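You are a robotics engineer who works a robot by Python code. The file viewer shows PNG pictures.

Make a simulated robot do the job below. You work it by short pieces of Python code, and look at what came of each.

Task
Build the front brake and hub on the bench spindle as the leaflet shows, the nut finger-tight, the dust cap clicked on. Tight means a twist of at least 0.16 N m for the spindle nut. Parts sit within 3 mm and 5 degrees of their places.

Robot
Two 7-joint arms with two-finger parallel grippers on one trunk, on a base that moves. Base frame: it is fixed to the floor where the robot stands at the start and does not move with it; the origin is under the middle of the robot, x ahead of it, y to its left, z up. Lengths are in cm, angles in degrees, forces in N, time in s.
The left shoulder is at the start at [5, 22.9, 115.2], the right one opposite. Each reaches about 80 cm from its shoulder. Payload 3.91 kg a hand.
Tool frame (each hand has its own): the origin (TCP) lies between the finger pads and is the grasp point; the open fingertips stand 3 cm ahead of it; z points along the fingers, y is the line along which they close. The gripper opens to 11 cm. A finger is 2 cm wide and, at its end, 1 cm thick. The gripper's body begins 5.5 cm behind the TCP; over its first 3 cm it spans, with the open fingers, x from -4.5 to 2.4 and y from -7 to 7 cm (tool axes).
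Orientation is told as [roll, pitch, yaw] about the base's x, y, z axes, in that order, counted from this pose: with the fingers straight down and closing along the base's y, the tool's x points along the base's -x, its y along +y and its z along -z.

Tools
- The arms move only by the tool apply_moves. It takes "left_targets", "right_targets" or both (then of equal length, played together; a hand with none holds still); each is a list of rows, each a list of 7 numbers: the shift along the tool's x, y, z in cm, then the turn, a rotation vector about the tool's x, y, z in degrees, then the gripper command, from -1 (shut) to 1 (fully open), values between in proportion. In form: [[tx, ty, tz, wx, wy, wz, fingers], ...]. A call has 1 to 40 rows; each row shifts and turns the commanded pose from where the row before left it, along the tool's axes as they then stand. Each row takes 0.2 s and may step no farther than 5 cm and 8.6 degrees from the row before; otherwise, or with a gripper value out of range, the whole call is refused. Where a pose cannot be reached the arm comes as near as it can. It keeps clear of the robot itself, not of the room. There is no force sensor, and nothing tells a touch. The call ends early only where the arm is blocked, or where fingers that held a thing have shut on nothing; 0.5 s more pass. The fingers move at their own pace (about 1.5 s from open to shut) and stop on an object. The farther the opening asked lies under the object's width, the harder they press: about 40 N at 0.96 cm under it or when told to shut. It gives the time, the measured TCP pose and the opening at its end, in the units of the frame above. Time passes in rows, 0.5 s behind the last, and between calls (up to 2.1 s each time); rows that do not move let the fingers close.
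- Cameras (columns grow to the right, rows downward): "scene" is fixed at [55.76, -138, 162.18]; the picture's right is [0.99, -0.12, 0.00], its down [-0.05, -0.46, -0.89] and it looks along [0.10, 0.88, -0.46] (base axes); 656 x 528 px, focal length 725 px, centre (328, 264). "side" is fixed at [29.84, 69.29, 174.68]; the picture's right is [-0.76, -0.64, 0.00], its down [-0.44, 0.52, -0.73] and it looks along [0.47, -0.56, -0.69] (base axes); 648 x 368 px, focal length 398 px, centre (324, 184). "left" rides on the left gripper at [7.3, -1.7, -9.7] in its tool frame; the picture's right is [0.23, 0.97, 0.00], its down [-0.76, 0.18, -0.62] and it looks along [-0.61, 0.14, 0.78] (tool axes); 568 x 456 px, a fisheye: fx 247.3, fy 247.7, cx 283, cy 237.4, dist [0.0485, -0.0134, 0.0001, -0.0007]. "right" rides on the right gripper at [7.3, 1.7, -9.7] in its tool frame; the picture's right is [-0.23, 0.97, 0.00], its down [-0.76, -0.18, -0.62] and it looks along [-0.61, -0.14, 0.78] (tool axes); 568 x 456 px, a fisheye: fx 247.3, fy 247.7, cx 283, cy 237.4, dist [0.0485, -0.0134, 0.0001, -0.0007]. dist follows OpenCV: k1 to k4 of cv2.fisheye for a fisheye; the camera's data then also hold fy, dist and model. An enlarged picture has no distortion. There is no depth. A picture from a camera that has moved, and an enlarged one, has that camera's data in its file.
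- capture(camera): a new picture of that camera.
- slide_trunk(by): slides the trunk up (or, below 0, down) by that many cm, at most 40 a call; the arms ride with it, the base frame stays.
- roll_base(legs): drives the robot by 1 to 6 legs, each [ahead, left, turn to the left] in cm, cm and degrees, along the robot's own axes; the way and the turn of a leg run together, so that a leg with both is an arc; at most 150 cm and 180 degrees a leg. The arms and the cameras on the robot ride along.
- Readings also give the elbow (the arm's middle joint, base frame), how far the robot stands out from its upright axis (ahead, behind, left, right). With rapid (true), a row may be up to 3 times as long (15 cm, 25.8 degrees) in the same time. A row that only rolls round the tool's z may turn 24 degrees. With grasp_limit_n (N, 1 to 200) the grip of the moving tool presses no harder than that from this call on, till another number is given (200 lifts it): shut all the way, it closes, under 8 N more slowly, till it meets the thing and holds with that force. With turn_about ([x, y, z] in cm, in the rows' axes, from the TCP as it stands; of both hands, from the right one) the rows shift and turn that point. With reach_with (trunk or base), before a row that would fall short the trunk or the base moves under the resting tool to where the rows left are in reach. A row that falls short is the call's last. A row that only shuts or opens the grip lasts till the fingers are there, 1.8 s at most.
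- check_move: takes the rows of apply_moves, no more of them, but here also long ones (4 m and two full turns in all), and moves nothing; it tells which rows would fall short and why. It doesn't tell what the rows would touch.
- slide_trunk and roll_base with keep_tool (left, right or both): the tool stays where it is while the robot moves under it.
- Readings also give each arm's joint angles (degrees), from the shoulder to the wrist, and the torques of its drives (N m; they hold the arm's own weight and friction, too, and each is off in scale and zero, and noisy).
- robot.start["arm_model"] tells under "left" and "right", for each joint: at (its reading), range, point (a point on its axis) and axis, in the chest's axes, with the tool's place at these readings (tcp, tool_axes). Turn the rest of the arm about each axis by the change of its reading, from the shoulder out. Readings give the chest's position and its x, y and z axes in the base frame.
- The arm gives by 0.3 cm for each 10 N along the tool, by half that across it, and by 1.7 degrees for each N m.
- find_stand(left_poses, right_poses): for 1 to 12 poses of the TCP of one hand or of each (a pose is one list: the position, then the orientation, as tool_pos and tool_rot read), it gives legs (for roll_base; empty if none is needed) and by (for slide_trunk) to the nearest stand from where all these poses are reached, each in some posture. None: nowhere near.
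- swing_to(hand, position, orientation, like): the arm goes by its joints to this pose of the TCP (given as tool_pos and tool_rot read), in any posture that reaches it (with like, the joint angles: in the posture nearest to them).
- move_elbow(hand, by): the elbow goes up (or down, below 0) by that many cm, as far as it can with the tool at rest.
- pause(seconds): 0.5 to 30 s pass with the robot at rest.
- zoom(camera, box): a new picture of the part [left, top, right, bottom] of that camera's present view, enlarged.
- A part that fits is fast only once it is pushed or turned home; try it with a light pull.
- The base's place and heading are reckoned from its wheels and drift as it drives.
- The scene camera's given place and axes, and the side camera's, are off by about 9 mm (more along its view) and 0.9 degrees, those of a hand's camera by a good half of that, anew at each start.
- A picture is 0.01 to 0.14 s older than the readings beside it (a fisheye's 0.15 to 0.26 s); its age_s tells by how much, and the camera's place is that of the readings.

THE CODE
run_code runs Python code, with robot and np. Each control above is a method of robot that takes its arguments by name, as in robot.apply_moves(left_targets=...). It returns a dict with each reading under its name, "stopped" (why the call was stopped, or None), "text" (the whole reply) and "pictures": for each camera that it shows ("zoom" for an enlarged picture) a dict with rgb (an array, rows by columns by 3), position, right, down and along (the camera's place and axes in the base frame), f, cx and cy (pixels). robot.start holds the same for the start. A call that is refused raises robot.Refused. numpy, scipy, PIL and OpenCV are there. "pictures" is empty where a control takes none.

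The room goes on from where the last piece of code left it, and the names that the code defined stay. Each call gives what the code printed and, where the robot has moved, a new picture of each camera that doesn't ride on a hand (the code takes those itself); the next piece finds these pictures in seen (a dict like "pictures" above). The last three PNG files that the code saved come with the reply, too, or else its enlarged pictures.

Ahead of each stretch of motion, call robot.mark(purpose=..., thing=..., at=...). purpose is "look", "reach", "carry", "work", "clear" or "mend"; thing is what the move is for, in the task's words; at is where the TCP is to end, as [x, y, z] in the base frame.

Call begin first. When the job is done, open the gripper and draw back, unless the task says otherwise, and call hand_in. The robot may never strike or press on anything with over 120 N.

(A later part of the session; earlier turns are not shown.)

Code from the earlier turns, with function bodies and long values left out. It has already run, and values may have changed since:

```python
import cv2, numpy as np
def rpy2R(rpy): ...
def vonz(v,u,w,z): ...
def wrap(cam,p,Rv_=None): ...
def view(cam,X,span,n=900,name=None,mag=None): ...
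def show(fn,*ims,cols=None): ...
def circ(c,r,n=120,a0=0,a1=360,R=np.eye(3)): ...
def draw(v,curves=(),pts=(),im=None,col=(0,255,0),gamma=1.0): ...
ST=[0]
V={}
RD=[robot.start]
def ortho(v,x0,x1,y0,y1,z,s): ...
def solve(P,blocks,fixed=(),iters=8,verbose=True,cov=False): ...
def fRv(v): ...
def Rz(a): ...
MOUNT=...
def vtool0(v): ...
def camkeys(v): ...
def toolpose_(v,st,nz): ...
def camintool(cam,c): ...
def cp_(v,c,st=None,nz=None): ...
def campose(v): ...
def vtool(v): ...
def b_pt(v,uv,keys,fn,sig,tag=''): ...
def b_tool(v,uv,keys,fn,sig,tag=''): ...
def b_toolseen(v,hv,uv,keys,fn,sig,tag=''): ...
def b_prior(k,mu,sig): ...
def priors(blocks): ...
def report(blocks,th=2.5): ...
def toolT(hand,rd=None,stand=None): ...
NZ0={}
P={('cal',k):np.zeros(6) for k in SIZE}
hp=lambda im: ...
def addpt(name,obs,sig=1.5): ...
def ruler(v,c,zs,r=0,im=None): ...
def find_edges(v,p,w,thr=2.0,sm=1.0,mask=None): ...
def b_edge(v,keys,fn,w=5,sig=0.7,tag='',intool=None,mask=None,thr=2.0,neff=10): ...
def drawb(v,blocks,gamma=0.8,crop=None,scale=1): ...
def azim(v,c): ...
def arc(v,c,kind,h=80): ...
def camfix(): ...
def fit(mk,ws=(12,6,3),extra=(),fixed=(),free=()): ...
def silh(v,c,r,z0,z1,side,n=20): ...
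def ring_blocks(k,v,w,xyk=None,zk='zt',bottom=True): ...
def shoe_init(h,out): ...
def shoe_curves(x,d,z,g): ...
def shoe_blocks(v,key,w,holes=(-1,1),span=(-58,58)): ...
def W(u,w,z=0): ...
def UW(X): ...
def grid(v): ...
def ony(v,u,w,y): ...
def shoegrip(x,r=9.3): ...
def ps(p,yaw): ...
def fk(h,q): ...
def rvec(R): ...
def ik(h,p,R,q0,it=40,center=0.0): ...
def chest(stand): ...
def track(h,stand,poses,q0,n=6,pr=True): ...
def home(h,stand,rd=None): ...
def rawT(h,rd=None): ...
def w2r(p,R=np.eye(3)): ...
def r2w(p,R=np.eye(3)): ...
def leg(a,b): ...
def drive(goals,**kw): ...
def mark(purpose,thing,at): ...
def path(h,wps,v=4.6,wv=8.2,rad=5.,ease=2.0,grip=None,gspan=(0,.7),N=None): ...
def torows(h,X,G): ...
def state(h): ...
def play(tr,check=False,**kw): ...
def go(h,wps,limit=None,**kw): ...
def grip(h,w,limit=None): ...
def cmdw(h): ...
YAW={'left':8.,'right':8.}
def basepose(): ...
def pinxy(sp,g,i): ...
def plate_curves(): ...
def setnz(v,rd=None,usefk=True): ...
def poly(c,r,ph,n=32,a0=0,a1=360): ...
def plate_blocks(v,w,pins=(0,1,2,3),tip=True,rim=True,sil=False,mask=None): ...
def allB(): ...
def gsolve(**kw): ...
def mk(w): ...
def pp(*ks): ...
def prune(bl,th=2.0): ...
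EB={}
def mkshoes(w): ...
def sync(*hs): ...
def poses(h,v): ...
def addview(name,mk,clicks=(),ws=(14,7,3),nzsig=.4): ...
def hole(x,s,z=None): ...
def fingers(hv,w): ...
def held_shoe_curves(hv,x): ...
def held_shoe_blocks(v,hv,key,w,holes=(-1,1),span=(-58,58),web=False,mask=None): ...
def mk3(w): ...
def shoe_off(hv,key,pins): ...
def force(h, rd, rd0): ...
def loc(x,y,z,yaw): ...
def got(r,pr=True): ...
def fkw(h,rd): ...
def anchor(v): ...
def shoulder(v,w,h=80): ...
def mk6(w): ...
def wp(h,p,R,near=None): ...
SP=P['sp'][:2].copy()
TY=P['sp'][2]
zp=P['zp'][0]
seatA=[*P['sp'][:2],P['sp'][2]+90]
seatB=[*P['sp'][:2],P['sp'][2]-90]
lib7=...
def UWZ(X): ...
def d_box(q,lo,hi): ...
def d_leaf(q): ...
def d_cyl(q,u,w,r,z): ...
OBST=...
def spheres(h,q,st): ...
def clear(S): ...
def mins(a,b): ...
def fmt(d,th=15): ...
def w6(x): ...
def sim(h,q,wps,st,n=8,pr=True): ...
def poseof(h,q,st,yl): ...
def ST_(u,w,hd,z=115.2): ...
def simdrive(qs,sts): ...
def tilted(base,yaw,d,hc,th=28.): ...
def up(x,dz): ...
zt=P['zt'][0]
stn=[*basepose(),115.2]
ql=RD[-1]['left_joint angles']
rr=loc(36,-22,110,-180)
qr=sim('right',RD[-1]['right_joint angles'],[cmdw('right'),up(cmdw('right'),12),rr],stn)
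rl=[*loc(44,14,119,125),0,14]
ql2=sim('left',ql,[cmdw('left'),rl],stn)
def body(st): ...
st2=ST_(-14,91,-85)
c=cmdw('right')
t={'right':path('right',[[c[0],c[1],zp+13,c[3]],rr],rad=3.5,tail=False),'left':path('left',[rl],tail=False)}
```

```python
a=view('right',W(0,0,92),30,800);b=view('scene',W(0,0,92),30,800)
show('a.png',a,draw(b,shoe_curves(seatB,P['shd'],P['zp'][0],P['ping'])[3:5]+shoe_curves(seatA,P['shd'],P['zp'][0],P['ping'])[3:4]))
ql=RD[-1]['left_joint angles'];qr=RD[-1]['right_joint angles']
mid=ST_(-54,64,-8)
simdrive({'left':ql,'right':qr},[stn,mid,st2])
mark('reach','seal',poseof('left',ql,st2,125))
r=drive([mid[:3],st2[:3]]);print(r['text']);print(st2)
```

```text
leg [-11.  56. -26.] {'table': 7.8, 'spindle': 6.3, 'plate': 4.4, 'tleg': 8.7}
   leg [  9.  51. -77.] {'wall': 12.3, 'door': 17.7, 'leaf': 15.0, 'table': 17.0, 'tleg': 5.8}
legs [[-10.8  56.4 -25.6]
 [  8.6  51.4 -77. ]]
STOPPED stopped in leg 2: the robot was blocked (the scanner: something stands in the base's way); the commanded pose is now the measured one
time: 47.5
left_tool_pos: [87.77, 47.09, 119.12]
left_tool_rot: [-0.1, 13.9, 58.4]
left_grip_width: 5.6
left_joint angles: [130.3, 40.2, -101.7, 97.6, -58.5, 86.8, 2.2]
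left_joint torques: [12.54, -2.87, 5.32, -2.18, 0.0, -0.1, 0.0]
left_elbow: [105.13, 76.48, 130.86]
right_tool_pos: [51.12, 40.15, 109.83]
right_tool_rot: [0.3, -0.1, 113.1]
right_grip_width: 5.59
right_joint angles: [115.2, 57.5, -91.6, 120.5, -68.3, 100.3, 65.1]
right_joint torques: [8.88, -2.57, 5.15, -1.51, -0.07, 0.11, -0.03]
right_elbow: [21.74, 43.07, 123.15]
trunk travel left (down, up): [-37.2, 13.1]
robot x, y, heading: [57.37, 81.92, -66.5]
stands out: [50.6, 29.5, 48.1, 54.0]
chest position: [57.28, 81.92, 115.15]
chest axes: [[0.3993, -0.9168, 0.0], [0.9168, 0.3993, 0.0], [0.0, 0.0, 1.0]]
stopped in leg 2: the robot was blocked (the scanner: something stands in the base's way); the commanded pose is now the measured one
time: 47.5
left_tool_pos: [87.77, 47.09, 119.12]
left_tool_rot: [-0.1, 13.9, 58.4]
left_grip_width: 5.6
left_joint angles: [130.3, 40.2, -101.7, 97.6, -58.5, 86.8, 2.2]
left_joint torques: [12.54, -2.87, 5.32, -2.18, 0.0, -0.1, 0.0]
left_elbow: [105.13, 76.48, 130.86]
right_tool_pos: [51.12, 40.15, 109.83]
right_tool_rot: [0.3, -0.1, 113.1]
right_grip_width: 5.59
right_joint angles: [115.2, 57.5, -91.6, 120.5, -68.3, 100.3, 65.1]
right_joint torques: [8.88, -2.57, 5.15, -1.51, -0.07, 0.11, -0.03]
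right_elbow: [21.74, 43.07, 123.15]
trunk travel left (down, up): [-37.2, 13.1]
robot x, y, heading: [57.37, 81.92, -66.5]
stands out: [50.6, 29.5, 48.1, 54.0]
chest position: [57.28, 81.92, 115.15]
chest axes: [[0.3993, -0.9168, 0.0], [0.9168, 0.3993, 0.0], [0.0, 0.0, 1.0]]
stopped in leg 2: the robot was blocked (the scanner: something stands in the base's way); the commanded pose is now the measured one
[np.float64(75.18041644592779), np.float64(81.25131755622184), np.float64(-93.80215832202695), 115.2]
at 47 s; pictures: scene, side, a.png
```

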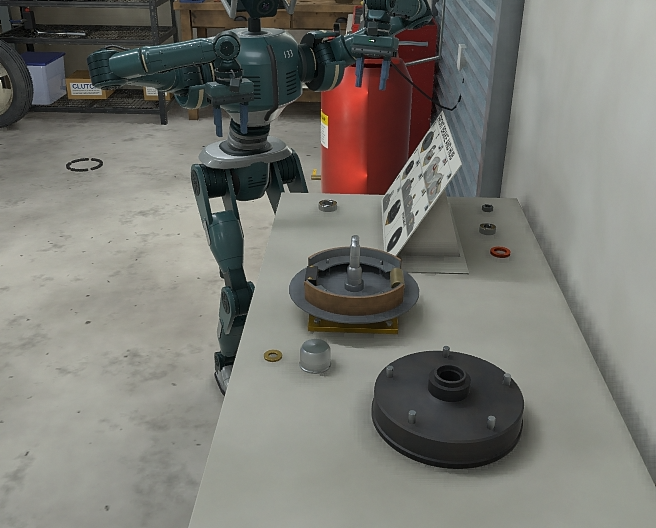

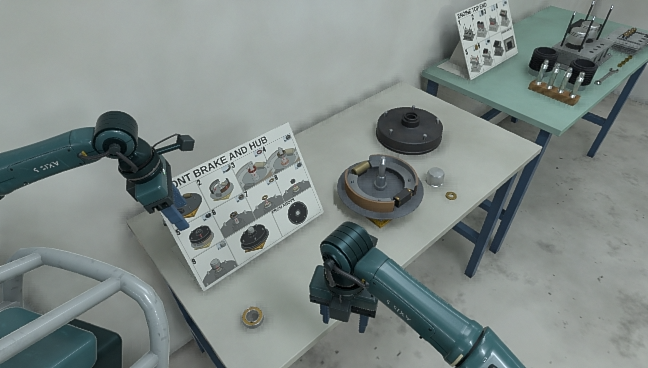

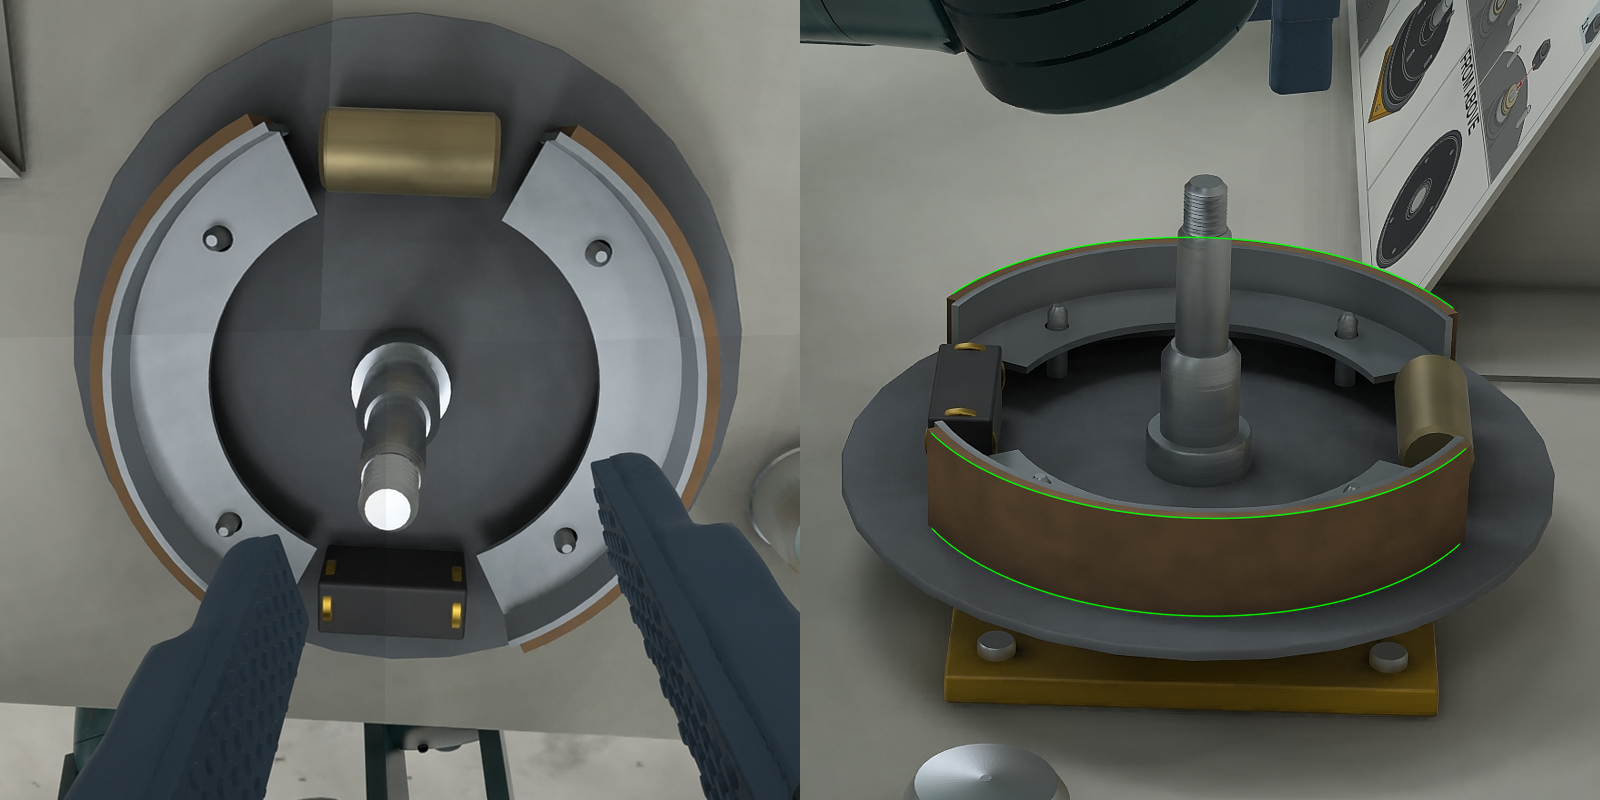

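```python
print(basepose(),UW(basepose()))
a=view('right',W(-22,70,30),110,1000,name='r8_legs');b=view('left',W(-15,70,30),110,1000,name='l8_legs');setnz(a);setnz(b)
def box(lo,hi): return [np.array([W(lo[0],lo[1],z),W(hi[0],lo[1],z),W(hi[0],hi[1],z),W(lo[0],hi[1],z),W(lo[0],lo[1],z)]) for z in(lo[2],hi[2])]
cv_=box([-21,57,0],[-16,62.5,80])+[np.array([W(-22,50,84),W(-22,64,84),W(10,64,84)])]
show('a.png',cv2.resize(draw(a,cv_,gamma=.7),(850,850)),cv2.resize(draw(b,cv_,gamma=.7),(850,850)))
a=view('right',[*P[('xy','brgI')],85],16,700,name='r8_brgI');b=view('left',[*P[('xy','brgI')],85],16,700,name='l8_brgI')
cv_=[circ([*P[('xy','brgI')],85.5],2.6)]
show('b.png',draw(a,cv_),draw(b,cv_))
show('c.png',robot.capture(camera='right')['pictures']['right'],robot.capture(camera='left')['pictures']['left'])
```

```text
[ 56.537  82.266 -66.377] [-32.579  89.15 ]
at 47 s; pictures: a.png, b.png, c.png
```

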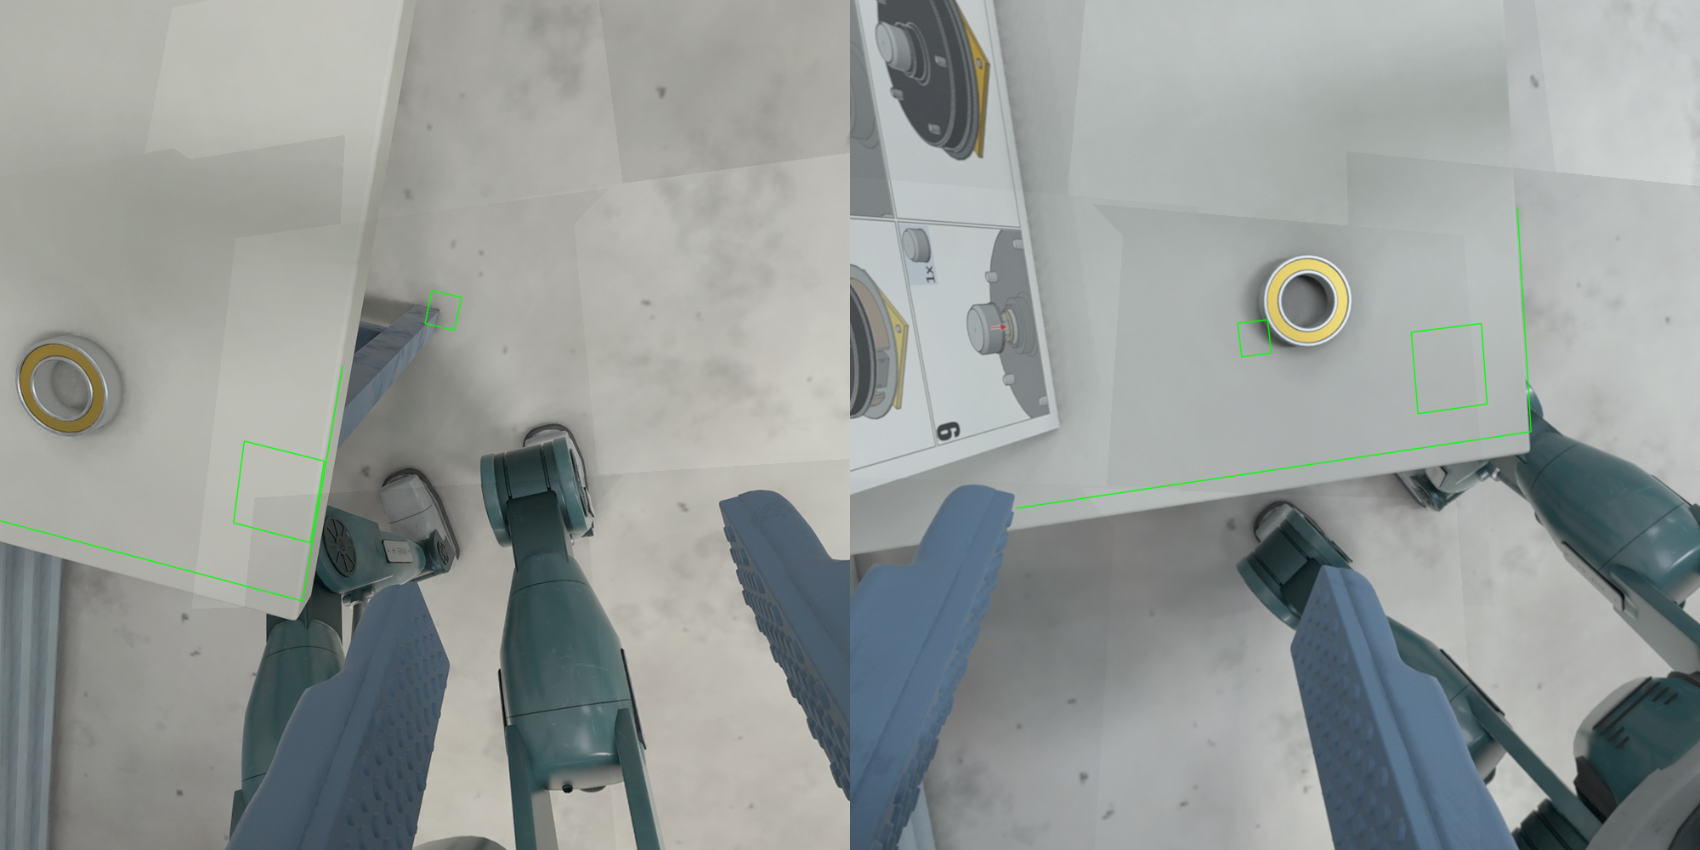

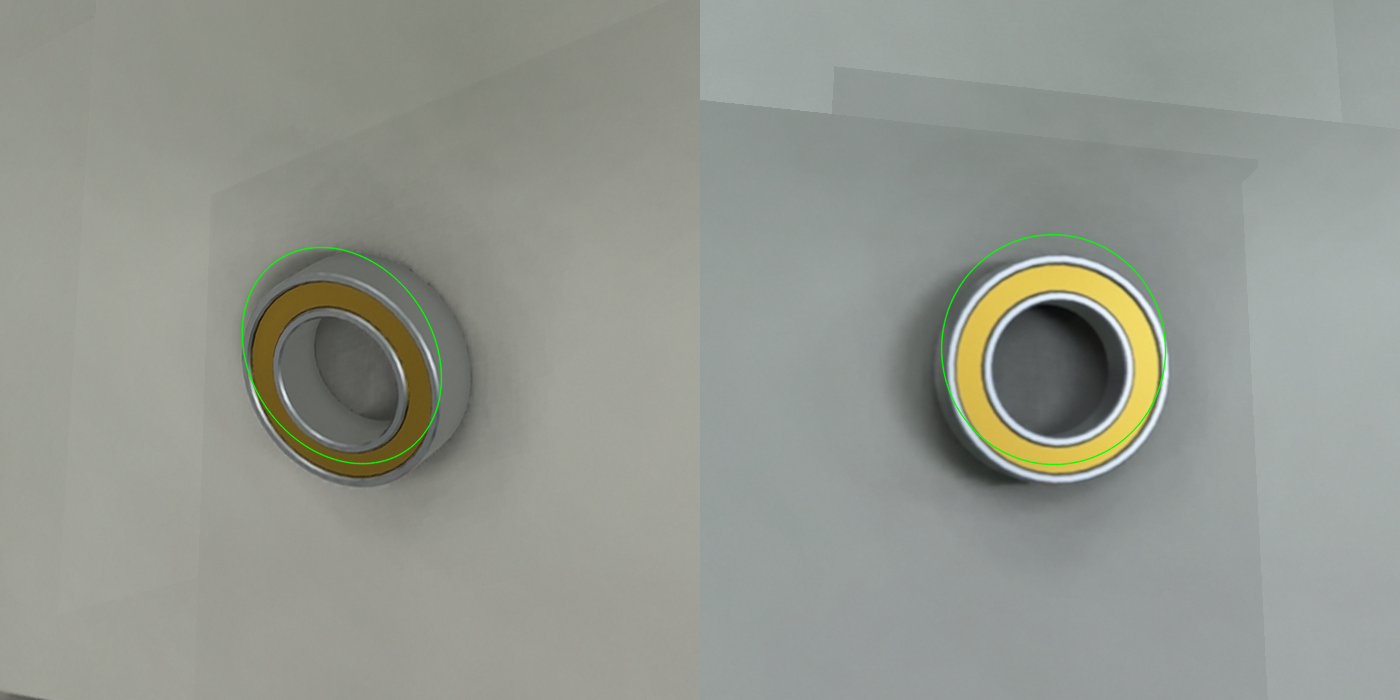

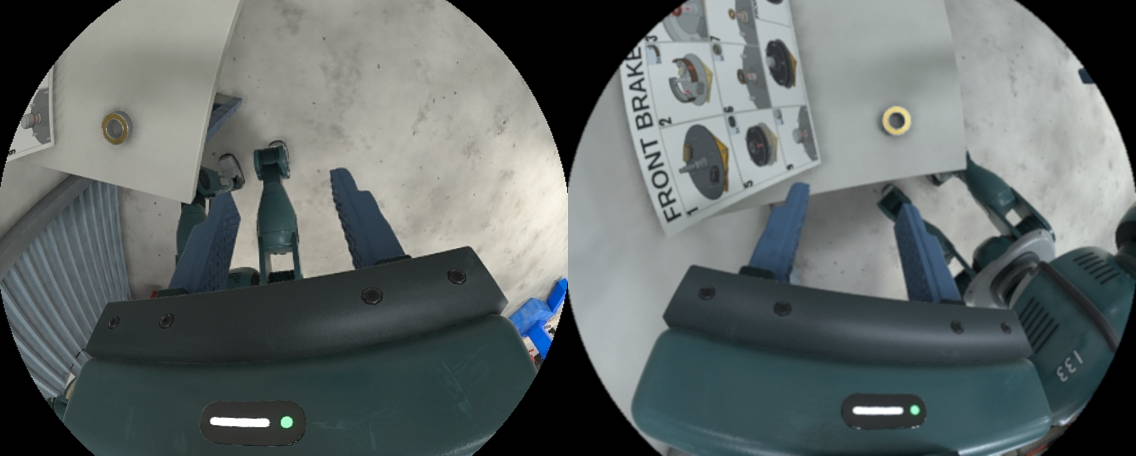

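```python
OBST['tleg']=lambda q:np.minimum(d_box(q,[-17.8,56.5,0],[-13.5,61,80]),d_box(q,[-17.8,56.5,0],[42,61,30]))
_body=body
def body(st): return np.vstack([_body(st),[st[0],st[1],10,31.5]])
P[('st',ST[0])]+=[0,-.45,0]
st2=ST_(-11,96,-92);stn=[*basepose(),115.2]
simdrive({'left':ql,'right':qr},[stn,st2])
g=tilted([*P[('xy','seal')],zt],TY+90,.35,.05)
sim('left',ql,[poseof('left',ql,st2,125),[*W(35.5,34,118),TY+90,0,28],up(g,9),g],st2)
g=tilted([*P[('xy','brgI')],zt],TY-92-160,.5,.2)
sim('right',qr,[poseof('right',qr,st2,-180),up(g,9),g],st2)
mark('reach','seal',poseof('left',ql,st2,125))
r=drive([st2[:3]]);print(RD[-1]['time'],basepose(),UW(basepose()))
```

```text
leg [ -1.  23. -34.] {'wall': 12.2, 'door': 17.0, 'leaf': 15.7, 'table': 18.6, 'tleg': 0.1}
   left q [ 124.   51. -113.   53.  -77.   78.    1.] err 0.0 marg 28 elbow [ 34.  72. 126.] {'wall': 4.5, 'leaf': 5.4}
   left q [  99.   50. -114.   51.  -75.   52.    1.] err 0.0 marg 32 elbow [ 34.  68. 118.] {'wall': 4.5, 'leaf': 4.4, 'table': 9.8}
   left q [  87.   47. -113.   45.  -71.   43.   -3.] err 0.0 marg 32 elbow [ 32.  67. 113.] {'wall': 4.7, 'leaf': 3.8, 'table': 0.8}
   right q [ 100.   13. -103.  113. -114.   73.   86.] err 0.0 marg 20 elbow [-40.  62. 120.] {'leaf': 13.7, 'table': 9.9, 'tleg': 14.4}
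   right q [  90.   11. -111.  110. -127.   68.   91.] err 0.0 marg 31 elbow [-39.  61. 115.] {'leaf': 9.8, 'table': 0.9, 'tleg': 6.0}
legs [[ -1.4  23.  -34.4]]
50.1 [  78.081   85.789 -100.59 ] [-11.828  95.928]
at 50 s; pictures: scene, side
```

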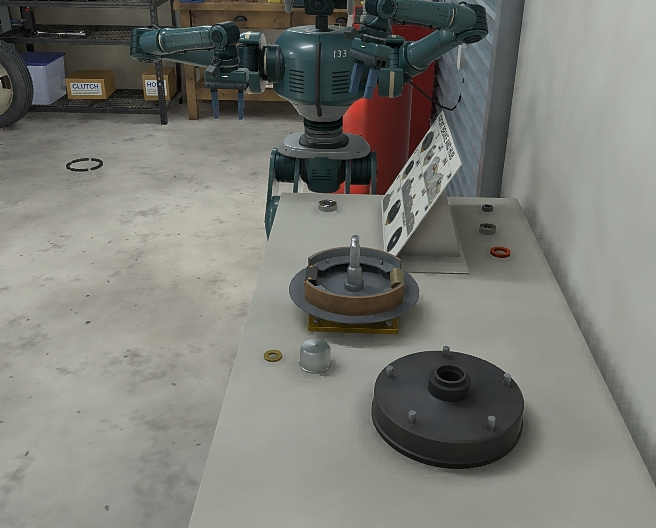

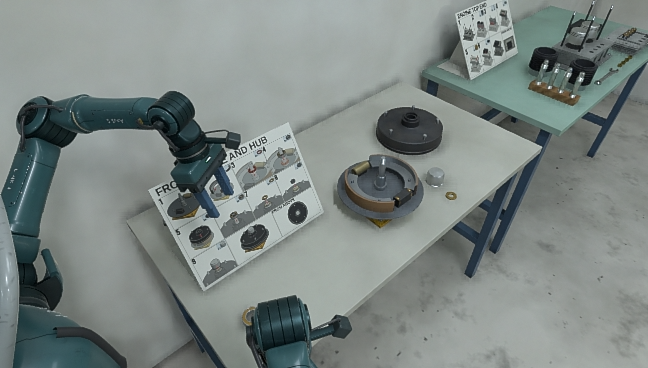

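```python
def goldv(v):
    if '_gold' not in v:
        im=v['rgb'].astype(np.float32);g=np.clip((im[...,0]-im[...,2])/(im.sum(-1)/3+15)*150+20,0,255)
        d={k:x for k,x in v.items() if not k.startswith('_')};d['rgb']=np.repeat(g[...,None],3,-1).astype(np.uint8);v['_gold']=d
    return v['_gold']
def b_gold(v,*a,**k):
    b=b_edge(goldv(v),*a,**k);b[3]['v']=v;return b
def brg_blocks(k,v,w,zk='zt',xyk=None):
    return [b_gold(v,[xyk or('xy',k),('top',k),zk,('gold',k)],lambda x,d,z,g,i=i:circ([x[0],x[1],z[0]+d[0]],g[i],48),w,tag=k,thr=5) for i in(0,1)]
P[('top','brgI')]=np.array([1.47]);P[('gold','brgI')]=np.array([2.33,1.8]);P[('top','brgO')]=np.array([1.47]);P[('gold','brgO')]=np.array([1.85,1.3])
bI=[*P[('xy','brgI')],85.4]
a=view('right',bI,12,600,name='r9_brgI');b=view('left',bI,12,600,name='l9_brgI');setnz(a);setnz(b)
c=view('right',W(0,0,93),32,800,name='r9_plate',mag=8);d=view('left',W(0,0,93),32,800,name='l9_plate',mag=8)
cv_=[circ(bI,2.35)]
show('a.png',draw(a,cv_),draw(b,cv_));show('b.png',draw(c,plate_curves()),draw(d,plate_curves()))
e=view('side',toolT('left')[0],14,600,name='sd9',mag=6);f=view('scene',toolT('left')[0],14,600,name='sc9',mag=10);g=view('scene',toolT('right')[0],14,600,name='sc9r',mag=10)
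show('c.png',draw(e,fingers(b,5.6)),draw(f,fingers(b,5.6)),draw(g,fingers(a,5.6),gamma=.6))
```

```text
at 50 s; pictures: a.png, b.png, c.png
```

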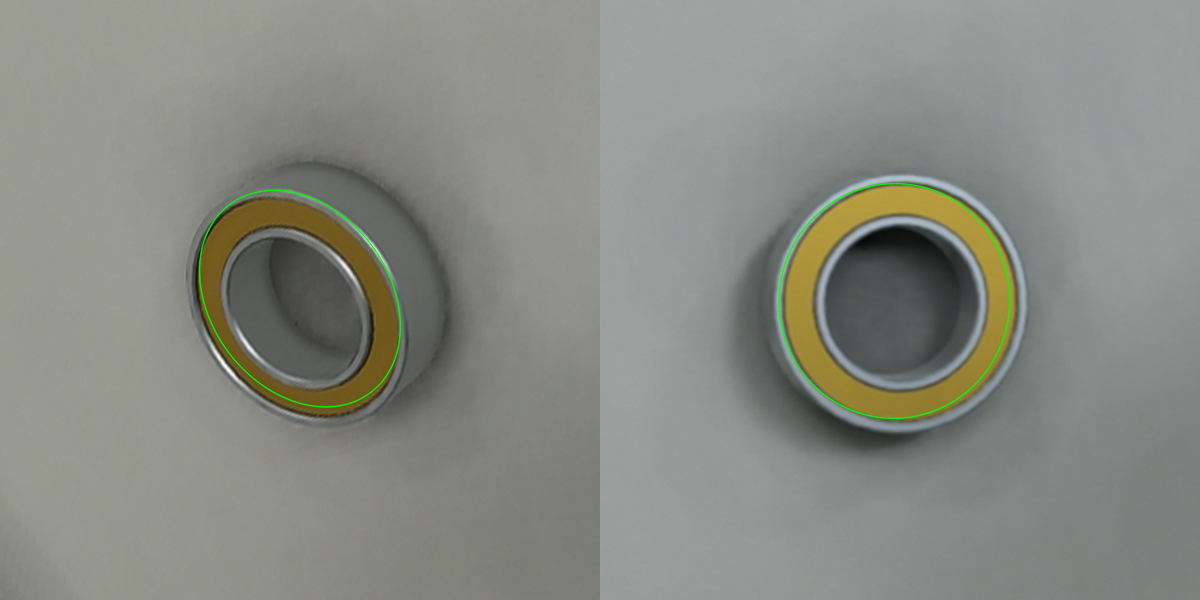

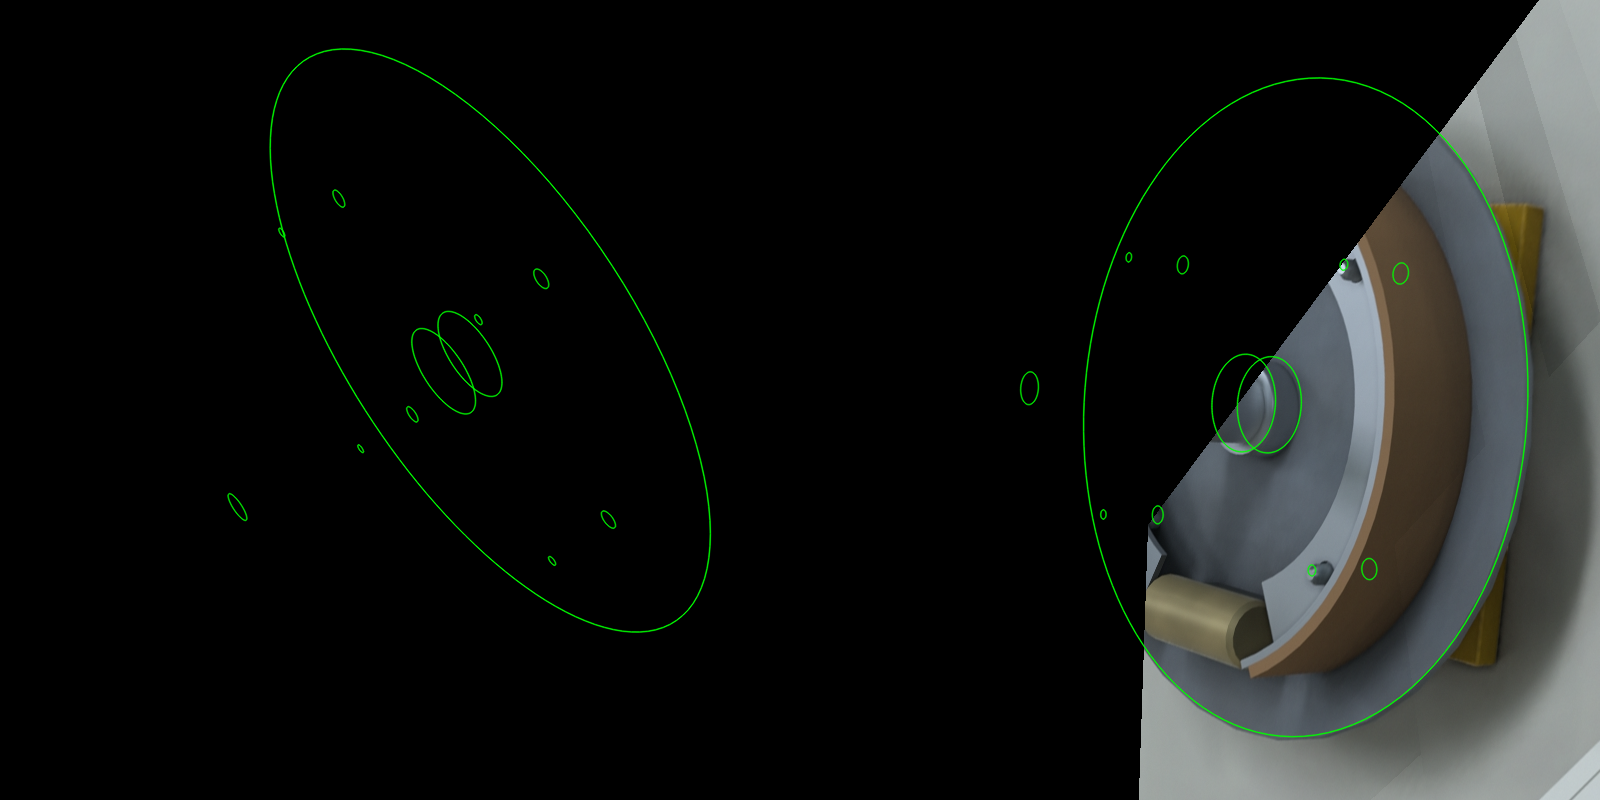

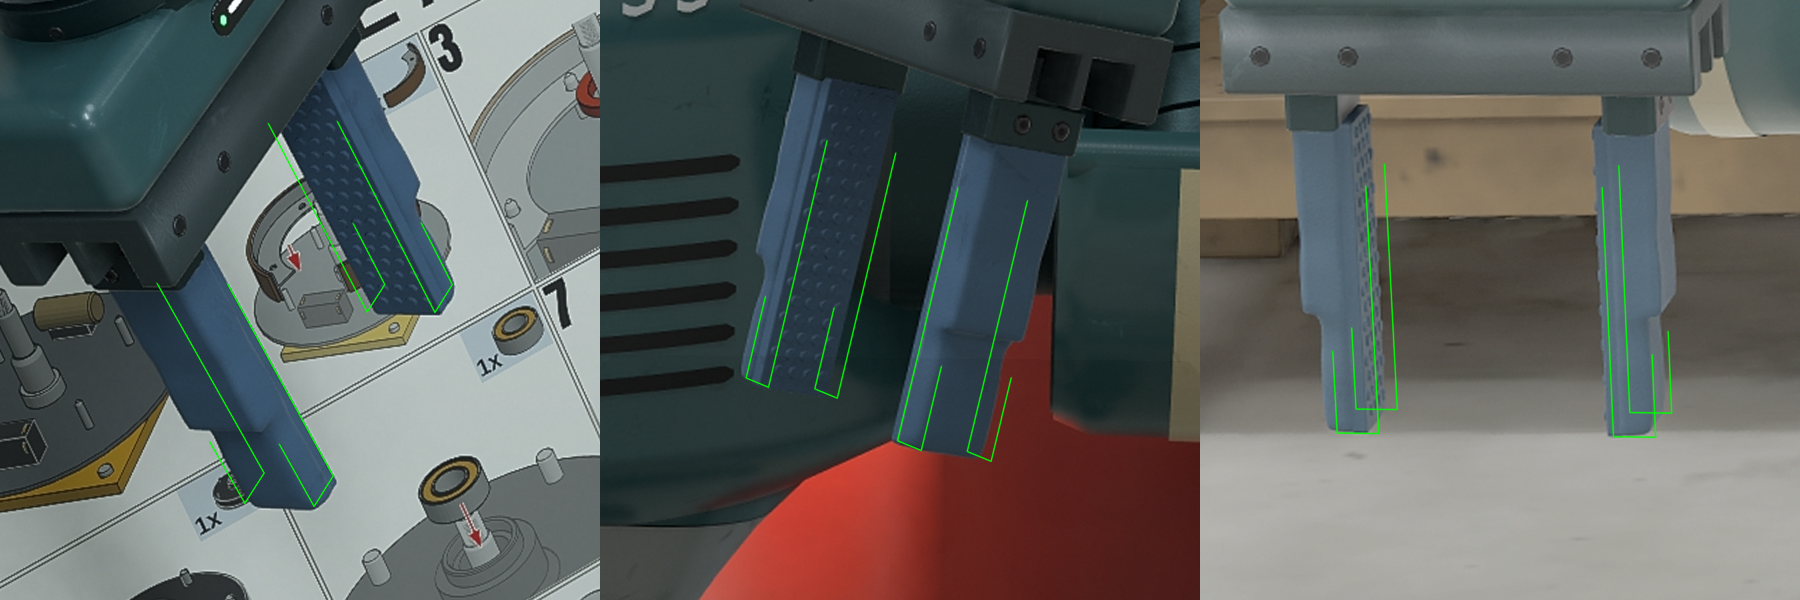

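```python
def reloc(name,mk,ws=(12,6,3),free=()):
    k=('st',ST[0]);bl,_=fit(mk,ws=ws,fixed=[q for q in P if q!=k and q not in free],free=[k],extra=[b_prior(k,P[k],[1,1,1])]);EB[name]=bl
    print('stand',P[k],'edges',[int(b[3]['ok'].sum()) for b in bl if len(b)>3]);return bl
EB['brgI'],_=fit(lambda w:sum([brg_blocks('brgI',V[n],w) for n in('sc_brgI','sd_brgI','r0_brgI')],[]),fixed=['zt'])
reloc('s9',lambda w:brg_blocks('brgI',V['r9_brgI'],w)+brg_blocks('brgI',V['l9_brgI'],w)+plate_blocks(V['l9_plate'],w,(1,),False,(0,150)))
sd=gsolve();report(allB());pp(('st',ST[0]),('xy','brgI'),('top','brgI'),('gold','brgI'),'zt',('cal','left'),('cal','right'))
zt=P['zt'][0];SP=P['sp'][:2].copy();TY=P['sp'][2]
YAW['left']=basepose()[2]+125;YAW['right']=basepose()[2]-180;sync()
gS=tilted([*P[('xy','seal')],zt],TY+90,.35,.05);gI=tilted([*P[('xy','brgI')],zt],TY-255,.5,.2)
def simpath(t):
    st=[*basepose(),RD[-1]['chest position'][2]];c,Rc=chest(st);SS={}
    for h,(X,G) in t.items():
        q=RD[-1][h+'_joint angles'];cl={};mm=99;SS[h]=[]
        for x in X:
            q,e,m=ik(h,Rc.T@(x[:3]-c),Rc.T@rpy2R([x[4],x[5],x[3]]),q,it=15);S=spheres(h,q,st);SS[h].append(S);cl=mins(cl,clear(S));mm=min(mm,m)
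        print(h,len(X),'rows q',q.round(0),'err %.2f marg %.0f'%(e,mm),fmt(cl))
    for h in('left','right'): SS.setdefault(h,[spheres(h,RD[-1][h+'_joint angles'],st)])
    n=max(len(s) for s in SS.values());d=99
    for i in range(n):
        a,b=[SS[h][min(i,len(SS[h])-1)] for h in SS];d=min(d,(np.linalg.norm(a[:,None,:3]-b[None,:,:3],axis=2)-a[:,None,3]-b[None,:,3]).min())
    print('arms apart',round(d,1))
t={'left':path('left',[[*W(35.5,33,118),TY+90,0,28],up(gS,3)],grip=7),'right':path('right',[up(gI,10),up(gI,3)],grip=7.4)}
simpath(t)
mark('reach','seal',gS)
if play(t,check=True):
    play(t)
    a=view('left',[*P[('xy','seal')],zt+.7],13,800,name='l10');b=view('right',[*P[('xy','brgI')],zt+1.5],13,800,name='r10');setnz(a);setnz(b);poses('left',a);poses('right',b)
    show('a.png',draw(a,[circ([*P[('xy','seal')],zt+.7],r) for r in(2.4,1.55)]),draw(b,[circ([*P[('xy','brgI')],zt+1.5],r) for r in(2.6,1.55)]))
```

```text
stand [-0.745 -0.057  0.015] edges [20, 14, 48, 48, 20, 17]
chi2 818.5 res 5388 par 222 it 1
('st', 3) [-0.76  -0.058 -0.011] [0.084 0.063 0.055]
('xy', 'brgI') [75.449 43.585] [0.07  0.054]
('top', 'brgI') [1.55] [0.007]
('gold', 'brgI') [2.361 1.766] [0.002 0.002]
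zt [83.971] [0.055]
('cal', 'left') [-0.156 -0.193 -0.571 -0.044 -0.173  0.228] [0.018 0.034 0.049 0.026 0.037 0.042]
('cal', 'right') [-0.007  0.326  0.355 -0.344  0.016  0.052] [0.017 0.034 0.046 0.027 0.037 0.041]
left 19 rows q [  91.   48. -113.   46.  -72.   46.   -3.] err 0.00 marg 28 {'wall': 4.6, 'leaf': 4.4, 'table': 3.8}
right 12 rows q [  94.    9. -109.  110. -122.   71.   94.] err 0.00 marg 16 {'leaf': 10.8, 'table': 3.9, 'tleg': 8.5}
arms apart 18.7
19 rows: every row is in reach
left at [114.39  12.88  90.3 ] [-0.2 28.  81.2] off cmd [-0.09 -0.25  0.16] [-0.03 -0.17  0.1 ] w 7.08 q [89.8, 48.2, -111.2, 46.1, -73.6, 46.8, -2.9] tq [16.75, -0.59, 4.06, -0.5, -0.03, -0.38, 0.02] chest z 115.29
right at [75.52 44.54 90.22] [ 0.1 27.9 96.2] off cmd [ 0.18 -0.06 -0.07] [ 0.09  0.1  -0.04] w 7.38 q [94.0, 8.9, -109.1, 110.2, -122.2, 71.0, 93.9] tq [11.7, -0.1, 5.79, 0.39, -0.47, 0.12, -0.02] chest z 115.29
read [-0.09 -0.25  0.16] [-0.03 -0.17  0.1 ] | cam [-0.06 -0.24  0.17] [ 0.17 -0.07  0.07] | fk [-0.11 -0.17  0.09] [ 0.06 -0.09  0.01] | 
read [ 0.18 -0.06 -0.07] [ 0.09  0.1  -0.04] | cam [ 0.21 -0.01  0.13] [ 0.14  0.06 -0.14] | fk [ 0.09  0.02 -0.06] [ 0.08  0.17 -0.02] |
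at 54 s; pictures: scene, side, a.png
```

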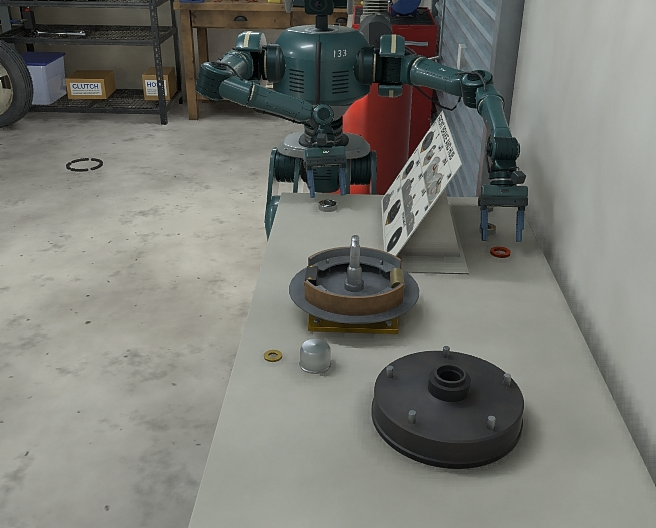

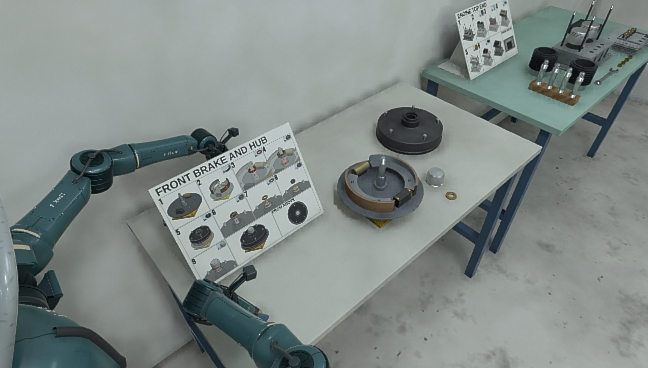

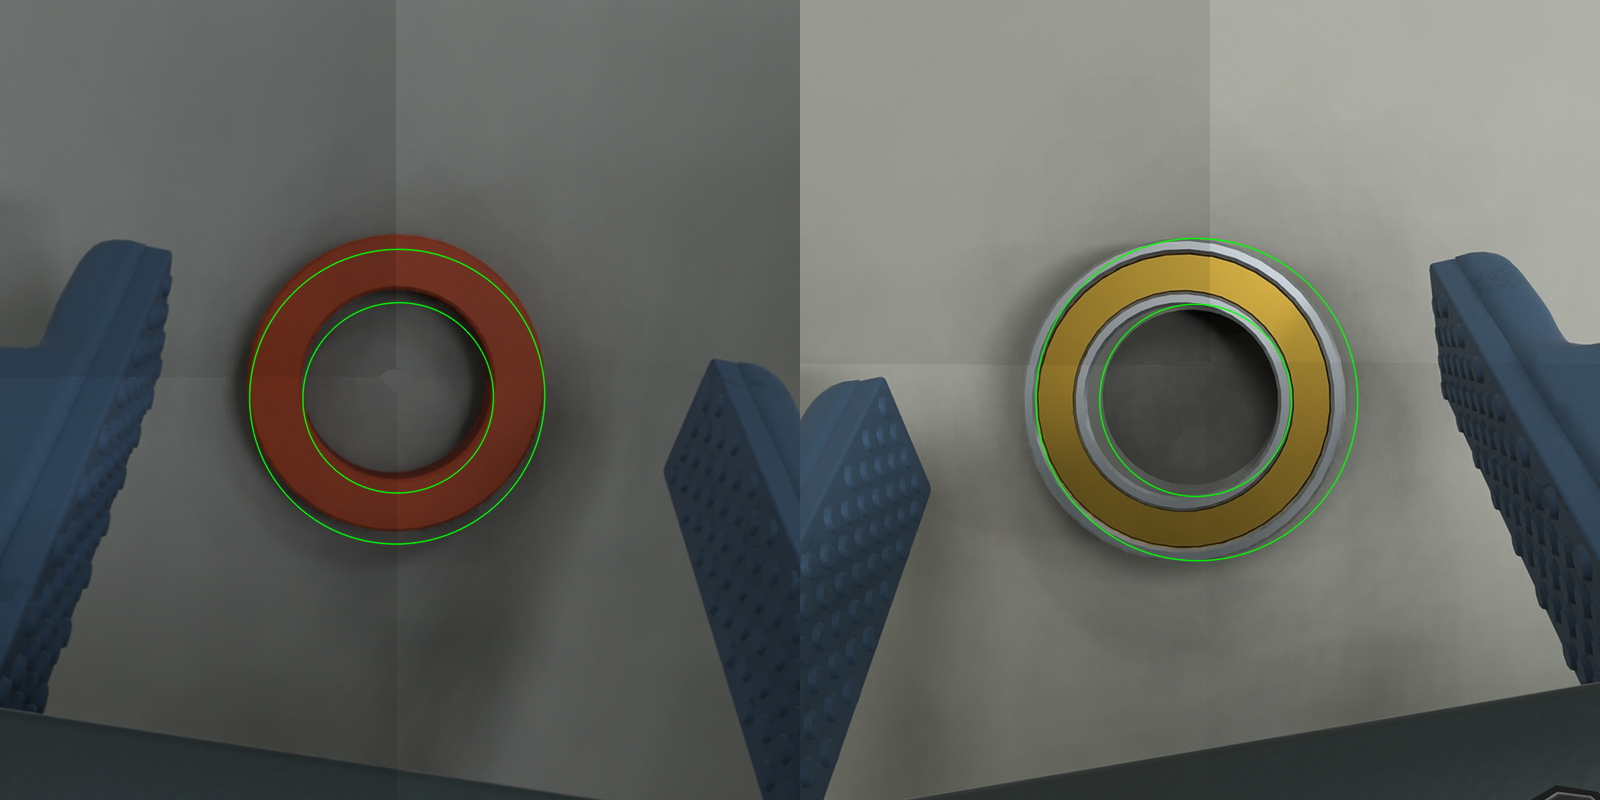

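```python
def ringc_blocks(k,v,w,zk='zt',xyk=None,T=None,keys=None,intool=None,arcs=None):
    """colour ring silhouette: picks top or bottom edge by which is outermost as seen"""
    out=[];keys=keys or[xyk or('xy',k),zk];T=T or(lambda x,z,c:c+[x[0],x[1],z[0]])
    d=P[('dim',k)];an=np.linspace(0,360,73)[:-1]
    vals=[P[q] for q in keys];tw=(lambda X:X) if intool is None else(lambda X:vtool(intool)[0]+X@vtool(intool)[1].T)
    pos=campose(v)[0];e=np.stack([np.cos(np.radians(an)),np.sin(np.radians(an)),0*an],-1)
    for i in(0,1):
        X=tw(T(*vals,e*d[i]));N=tw(T(*vals,e*(d[i]+1)))-X;face=((pos-X)*N).sum(1)*(1 if i==0 else -1)>0
        ok=np.ones(len(an),bool) if arcs is None else arcs(an,i)
        out.append(b_gold(v,keys+[('dim',k)],lambda *a,i=i,face=face,ok=ok:T(*a[:-1],(e*a[-1][i]+np.outer(~face,[0,0,a[-1][2]]))[ok]),w,tag=k,thr=5,intool=intool))
    return out
a=V['l10'];b=V['r10']
P[('xy','seal')]=vonz(a,396,384,zt+.7)[:2];P[('dim','seal')]=np.array([2.4,1.55,.68])
EB['seal'],_=fit(lambda w:ringc_blocks('seal',a,w)+ringc_blocks('seal',V['sc_seal'],w),fixed=['zt'],ws=(14,8,4))
addview('r10',lambda w:brg_blocks('brgI',b,w),ws=(16,8,3))
for it in range(2):
    sd=gsolve()
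    EB['seal'],_=fit(lambda w:ringc_blocks('seal',a,w)+ringc_blocks('seal',V['sc_seal'],w),fixed=['zt'],ws=(8,4))
    EB['brgI'],_=fit(lambda w:sum([brg_blocks('brgI',V[n],w) for n in('sc_brgI','sd_brgI','r0_brgI')],[]),fixed=['zt'],ws=(6,4))
    reloc('s9',lambda w:brg_blocks('brgI',V['r9_brgI'],w)+brg_blocks('brgI',V['l9_brgI'],w)+plate_blocks(V['l9_plate'],w,(1,),False,(0,150)),ws=(8,4))
sd=gsolve();report(allB());pp(('st',ST[0]),('xy','brgI'),('top','brgI'),('xy','seal'),('dim','seal'),'zt',('cal','left'),('cal','right'));print([(k,(P[k]-NZ0[k]).round(2)) for k in list(NZ0)[-4:]])
f=view('scene',toolT('left')[0]-[0,0,3],12,800,name='sc10',mag=12);g=view('scene',toolT('right')[0]-[0,0,3],12,800,name='sc10r',mag=12)
show('c.png',draw(f,fingers(a,7.08),gamma=.6),draw(g,fingers(b,7.38),gamma=.6));show('a.png',drawb(a,EB['seal']),drawb(V['sc_seal'],EB['seal']))
```

```text
r10 shift [-0.19  0.01 -0.07 -0.01  0.03 -0.  ] edges [48, 48]
chi2 847.4 res 5687 par 239 it 3
stand [-0.791 -0.067  0.033] edges [14, 14, 48, 48, 20, 19]
chi2 840.0 res 5727 par 239 it 1
stand [-0.795 -0.073  0.031] edges [47, 47, 48, 48, 20, 26]
chi2 841.2 res 5806 par 239 it 1
('st', 3) [-0.795 -0.077  0.009] [0.063 0.058 0.05 ]
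('xy', 'brgI') [75.502 43.562] [0.065 0.051]
('top', 'brgI') [1.545] [0.007]
('xy', 'seal') [114.351  12.083] [0.053 0.072]
('dim', 'seal') [2.393 1.539 0.728] [0.004 0.003 0.005]
zt [84.01] [0.051]
('cal', 'left') [-0.155 -0.169 -0.573 -0.058 -0.205  0.252] [0.018 0.032 0.046 0.026 0.033 0.036]
('cal', 'right') [ 0.     0.34   0.342 -0.349  0.004  0.081] [0.017 0.031 0.043 0.027 0.034 0.037]
[(('nz', 'right', 18), array([ 0.02, -0.01, -0.02, -0.  ,  0.01,  0.  ])), (('nz', 'left', 18), array([ 0.06, -0.  , -0.01, -0.01, -0.03, -0.01])), (('nz', 'left', 19), array([-0.  ,  0.02, -0.06,  0.  , -0.  , -0.  ])), (('nz', 'right', 19), array([-0.08, -0.01, -0.03, -0.  ,  0.01, -0.  ]))]
at 54 s; pictures: c.png, a.png
```

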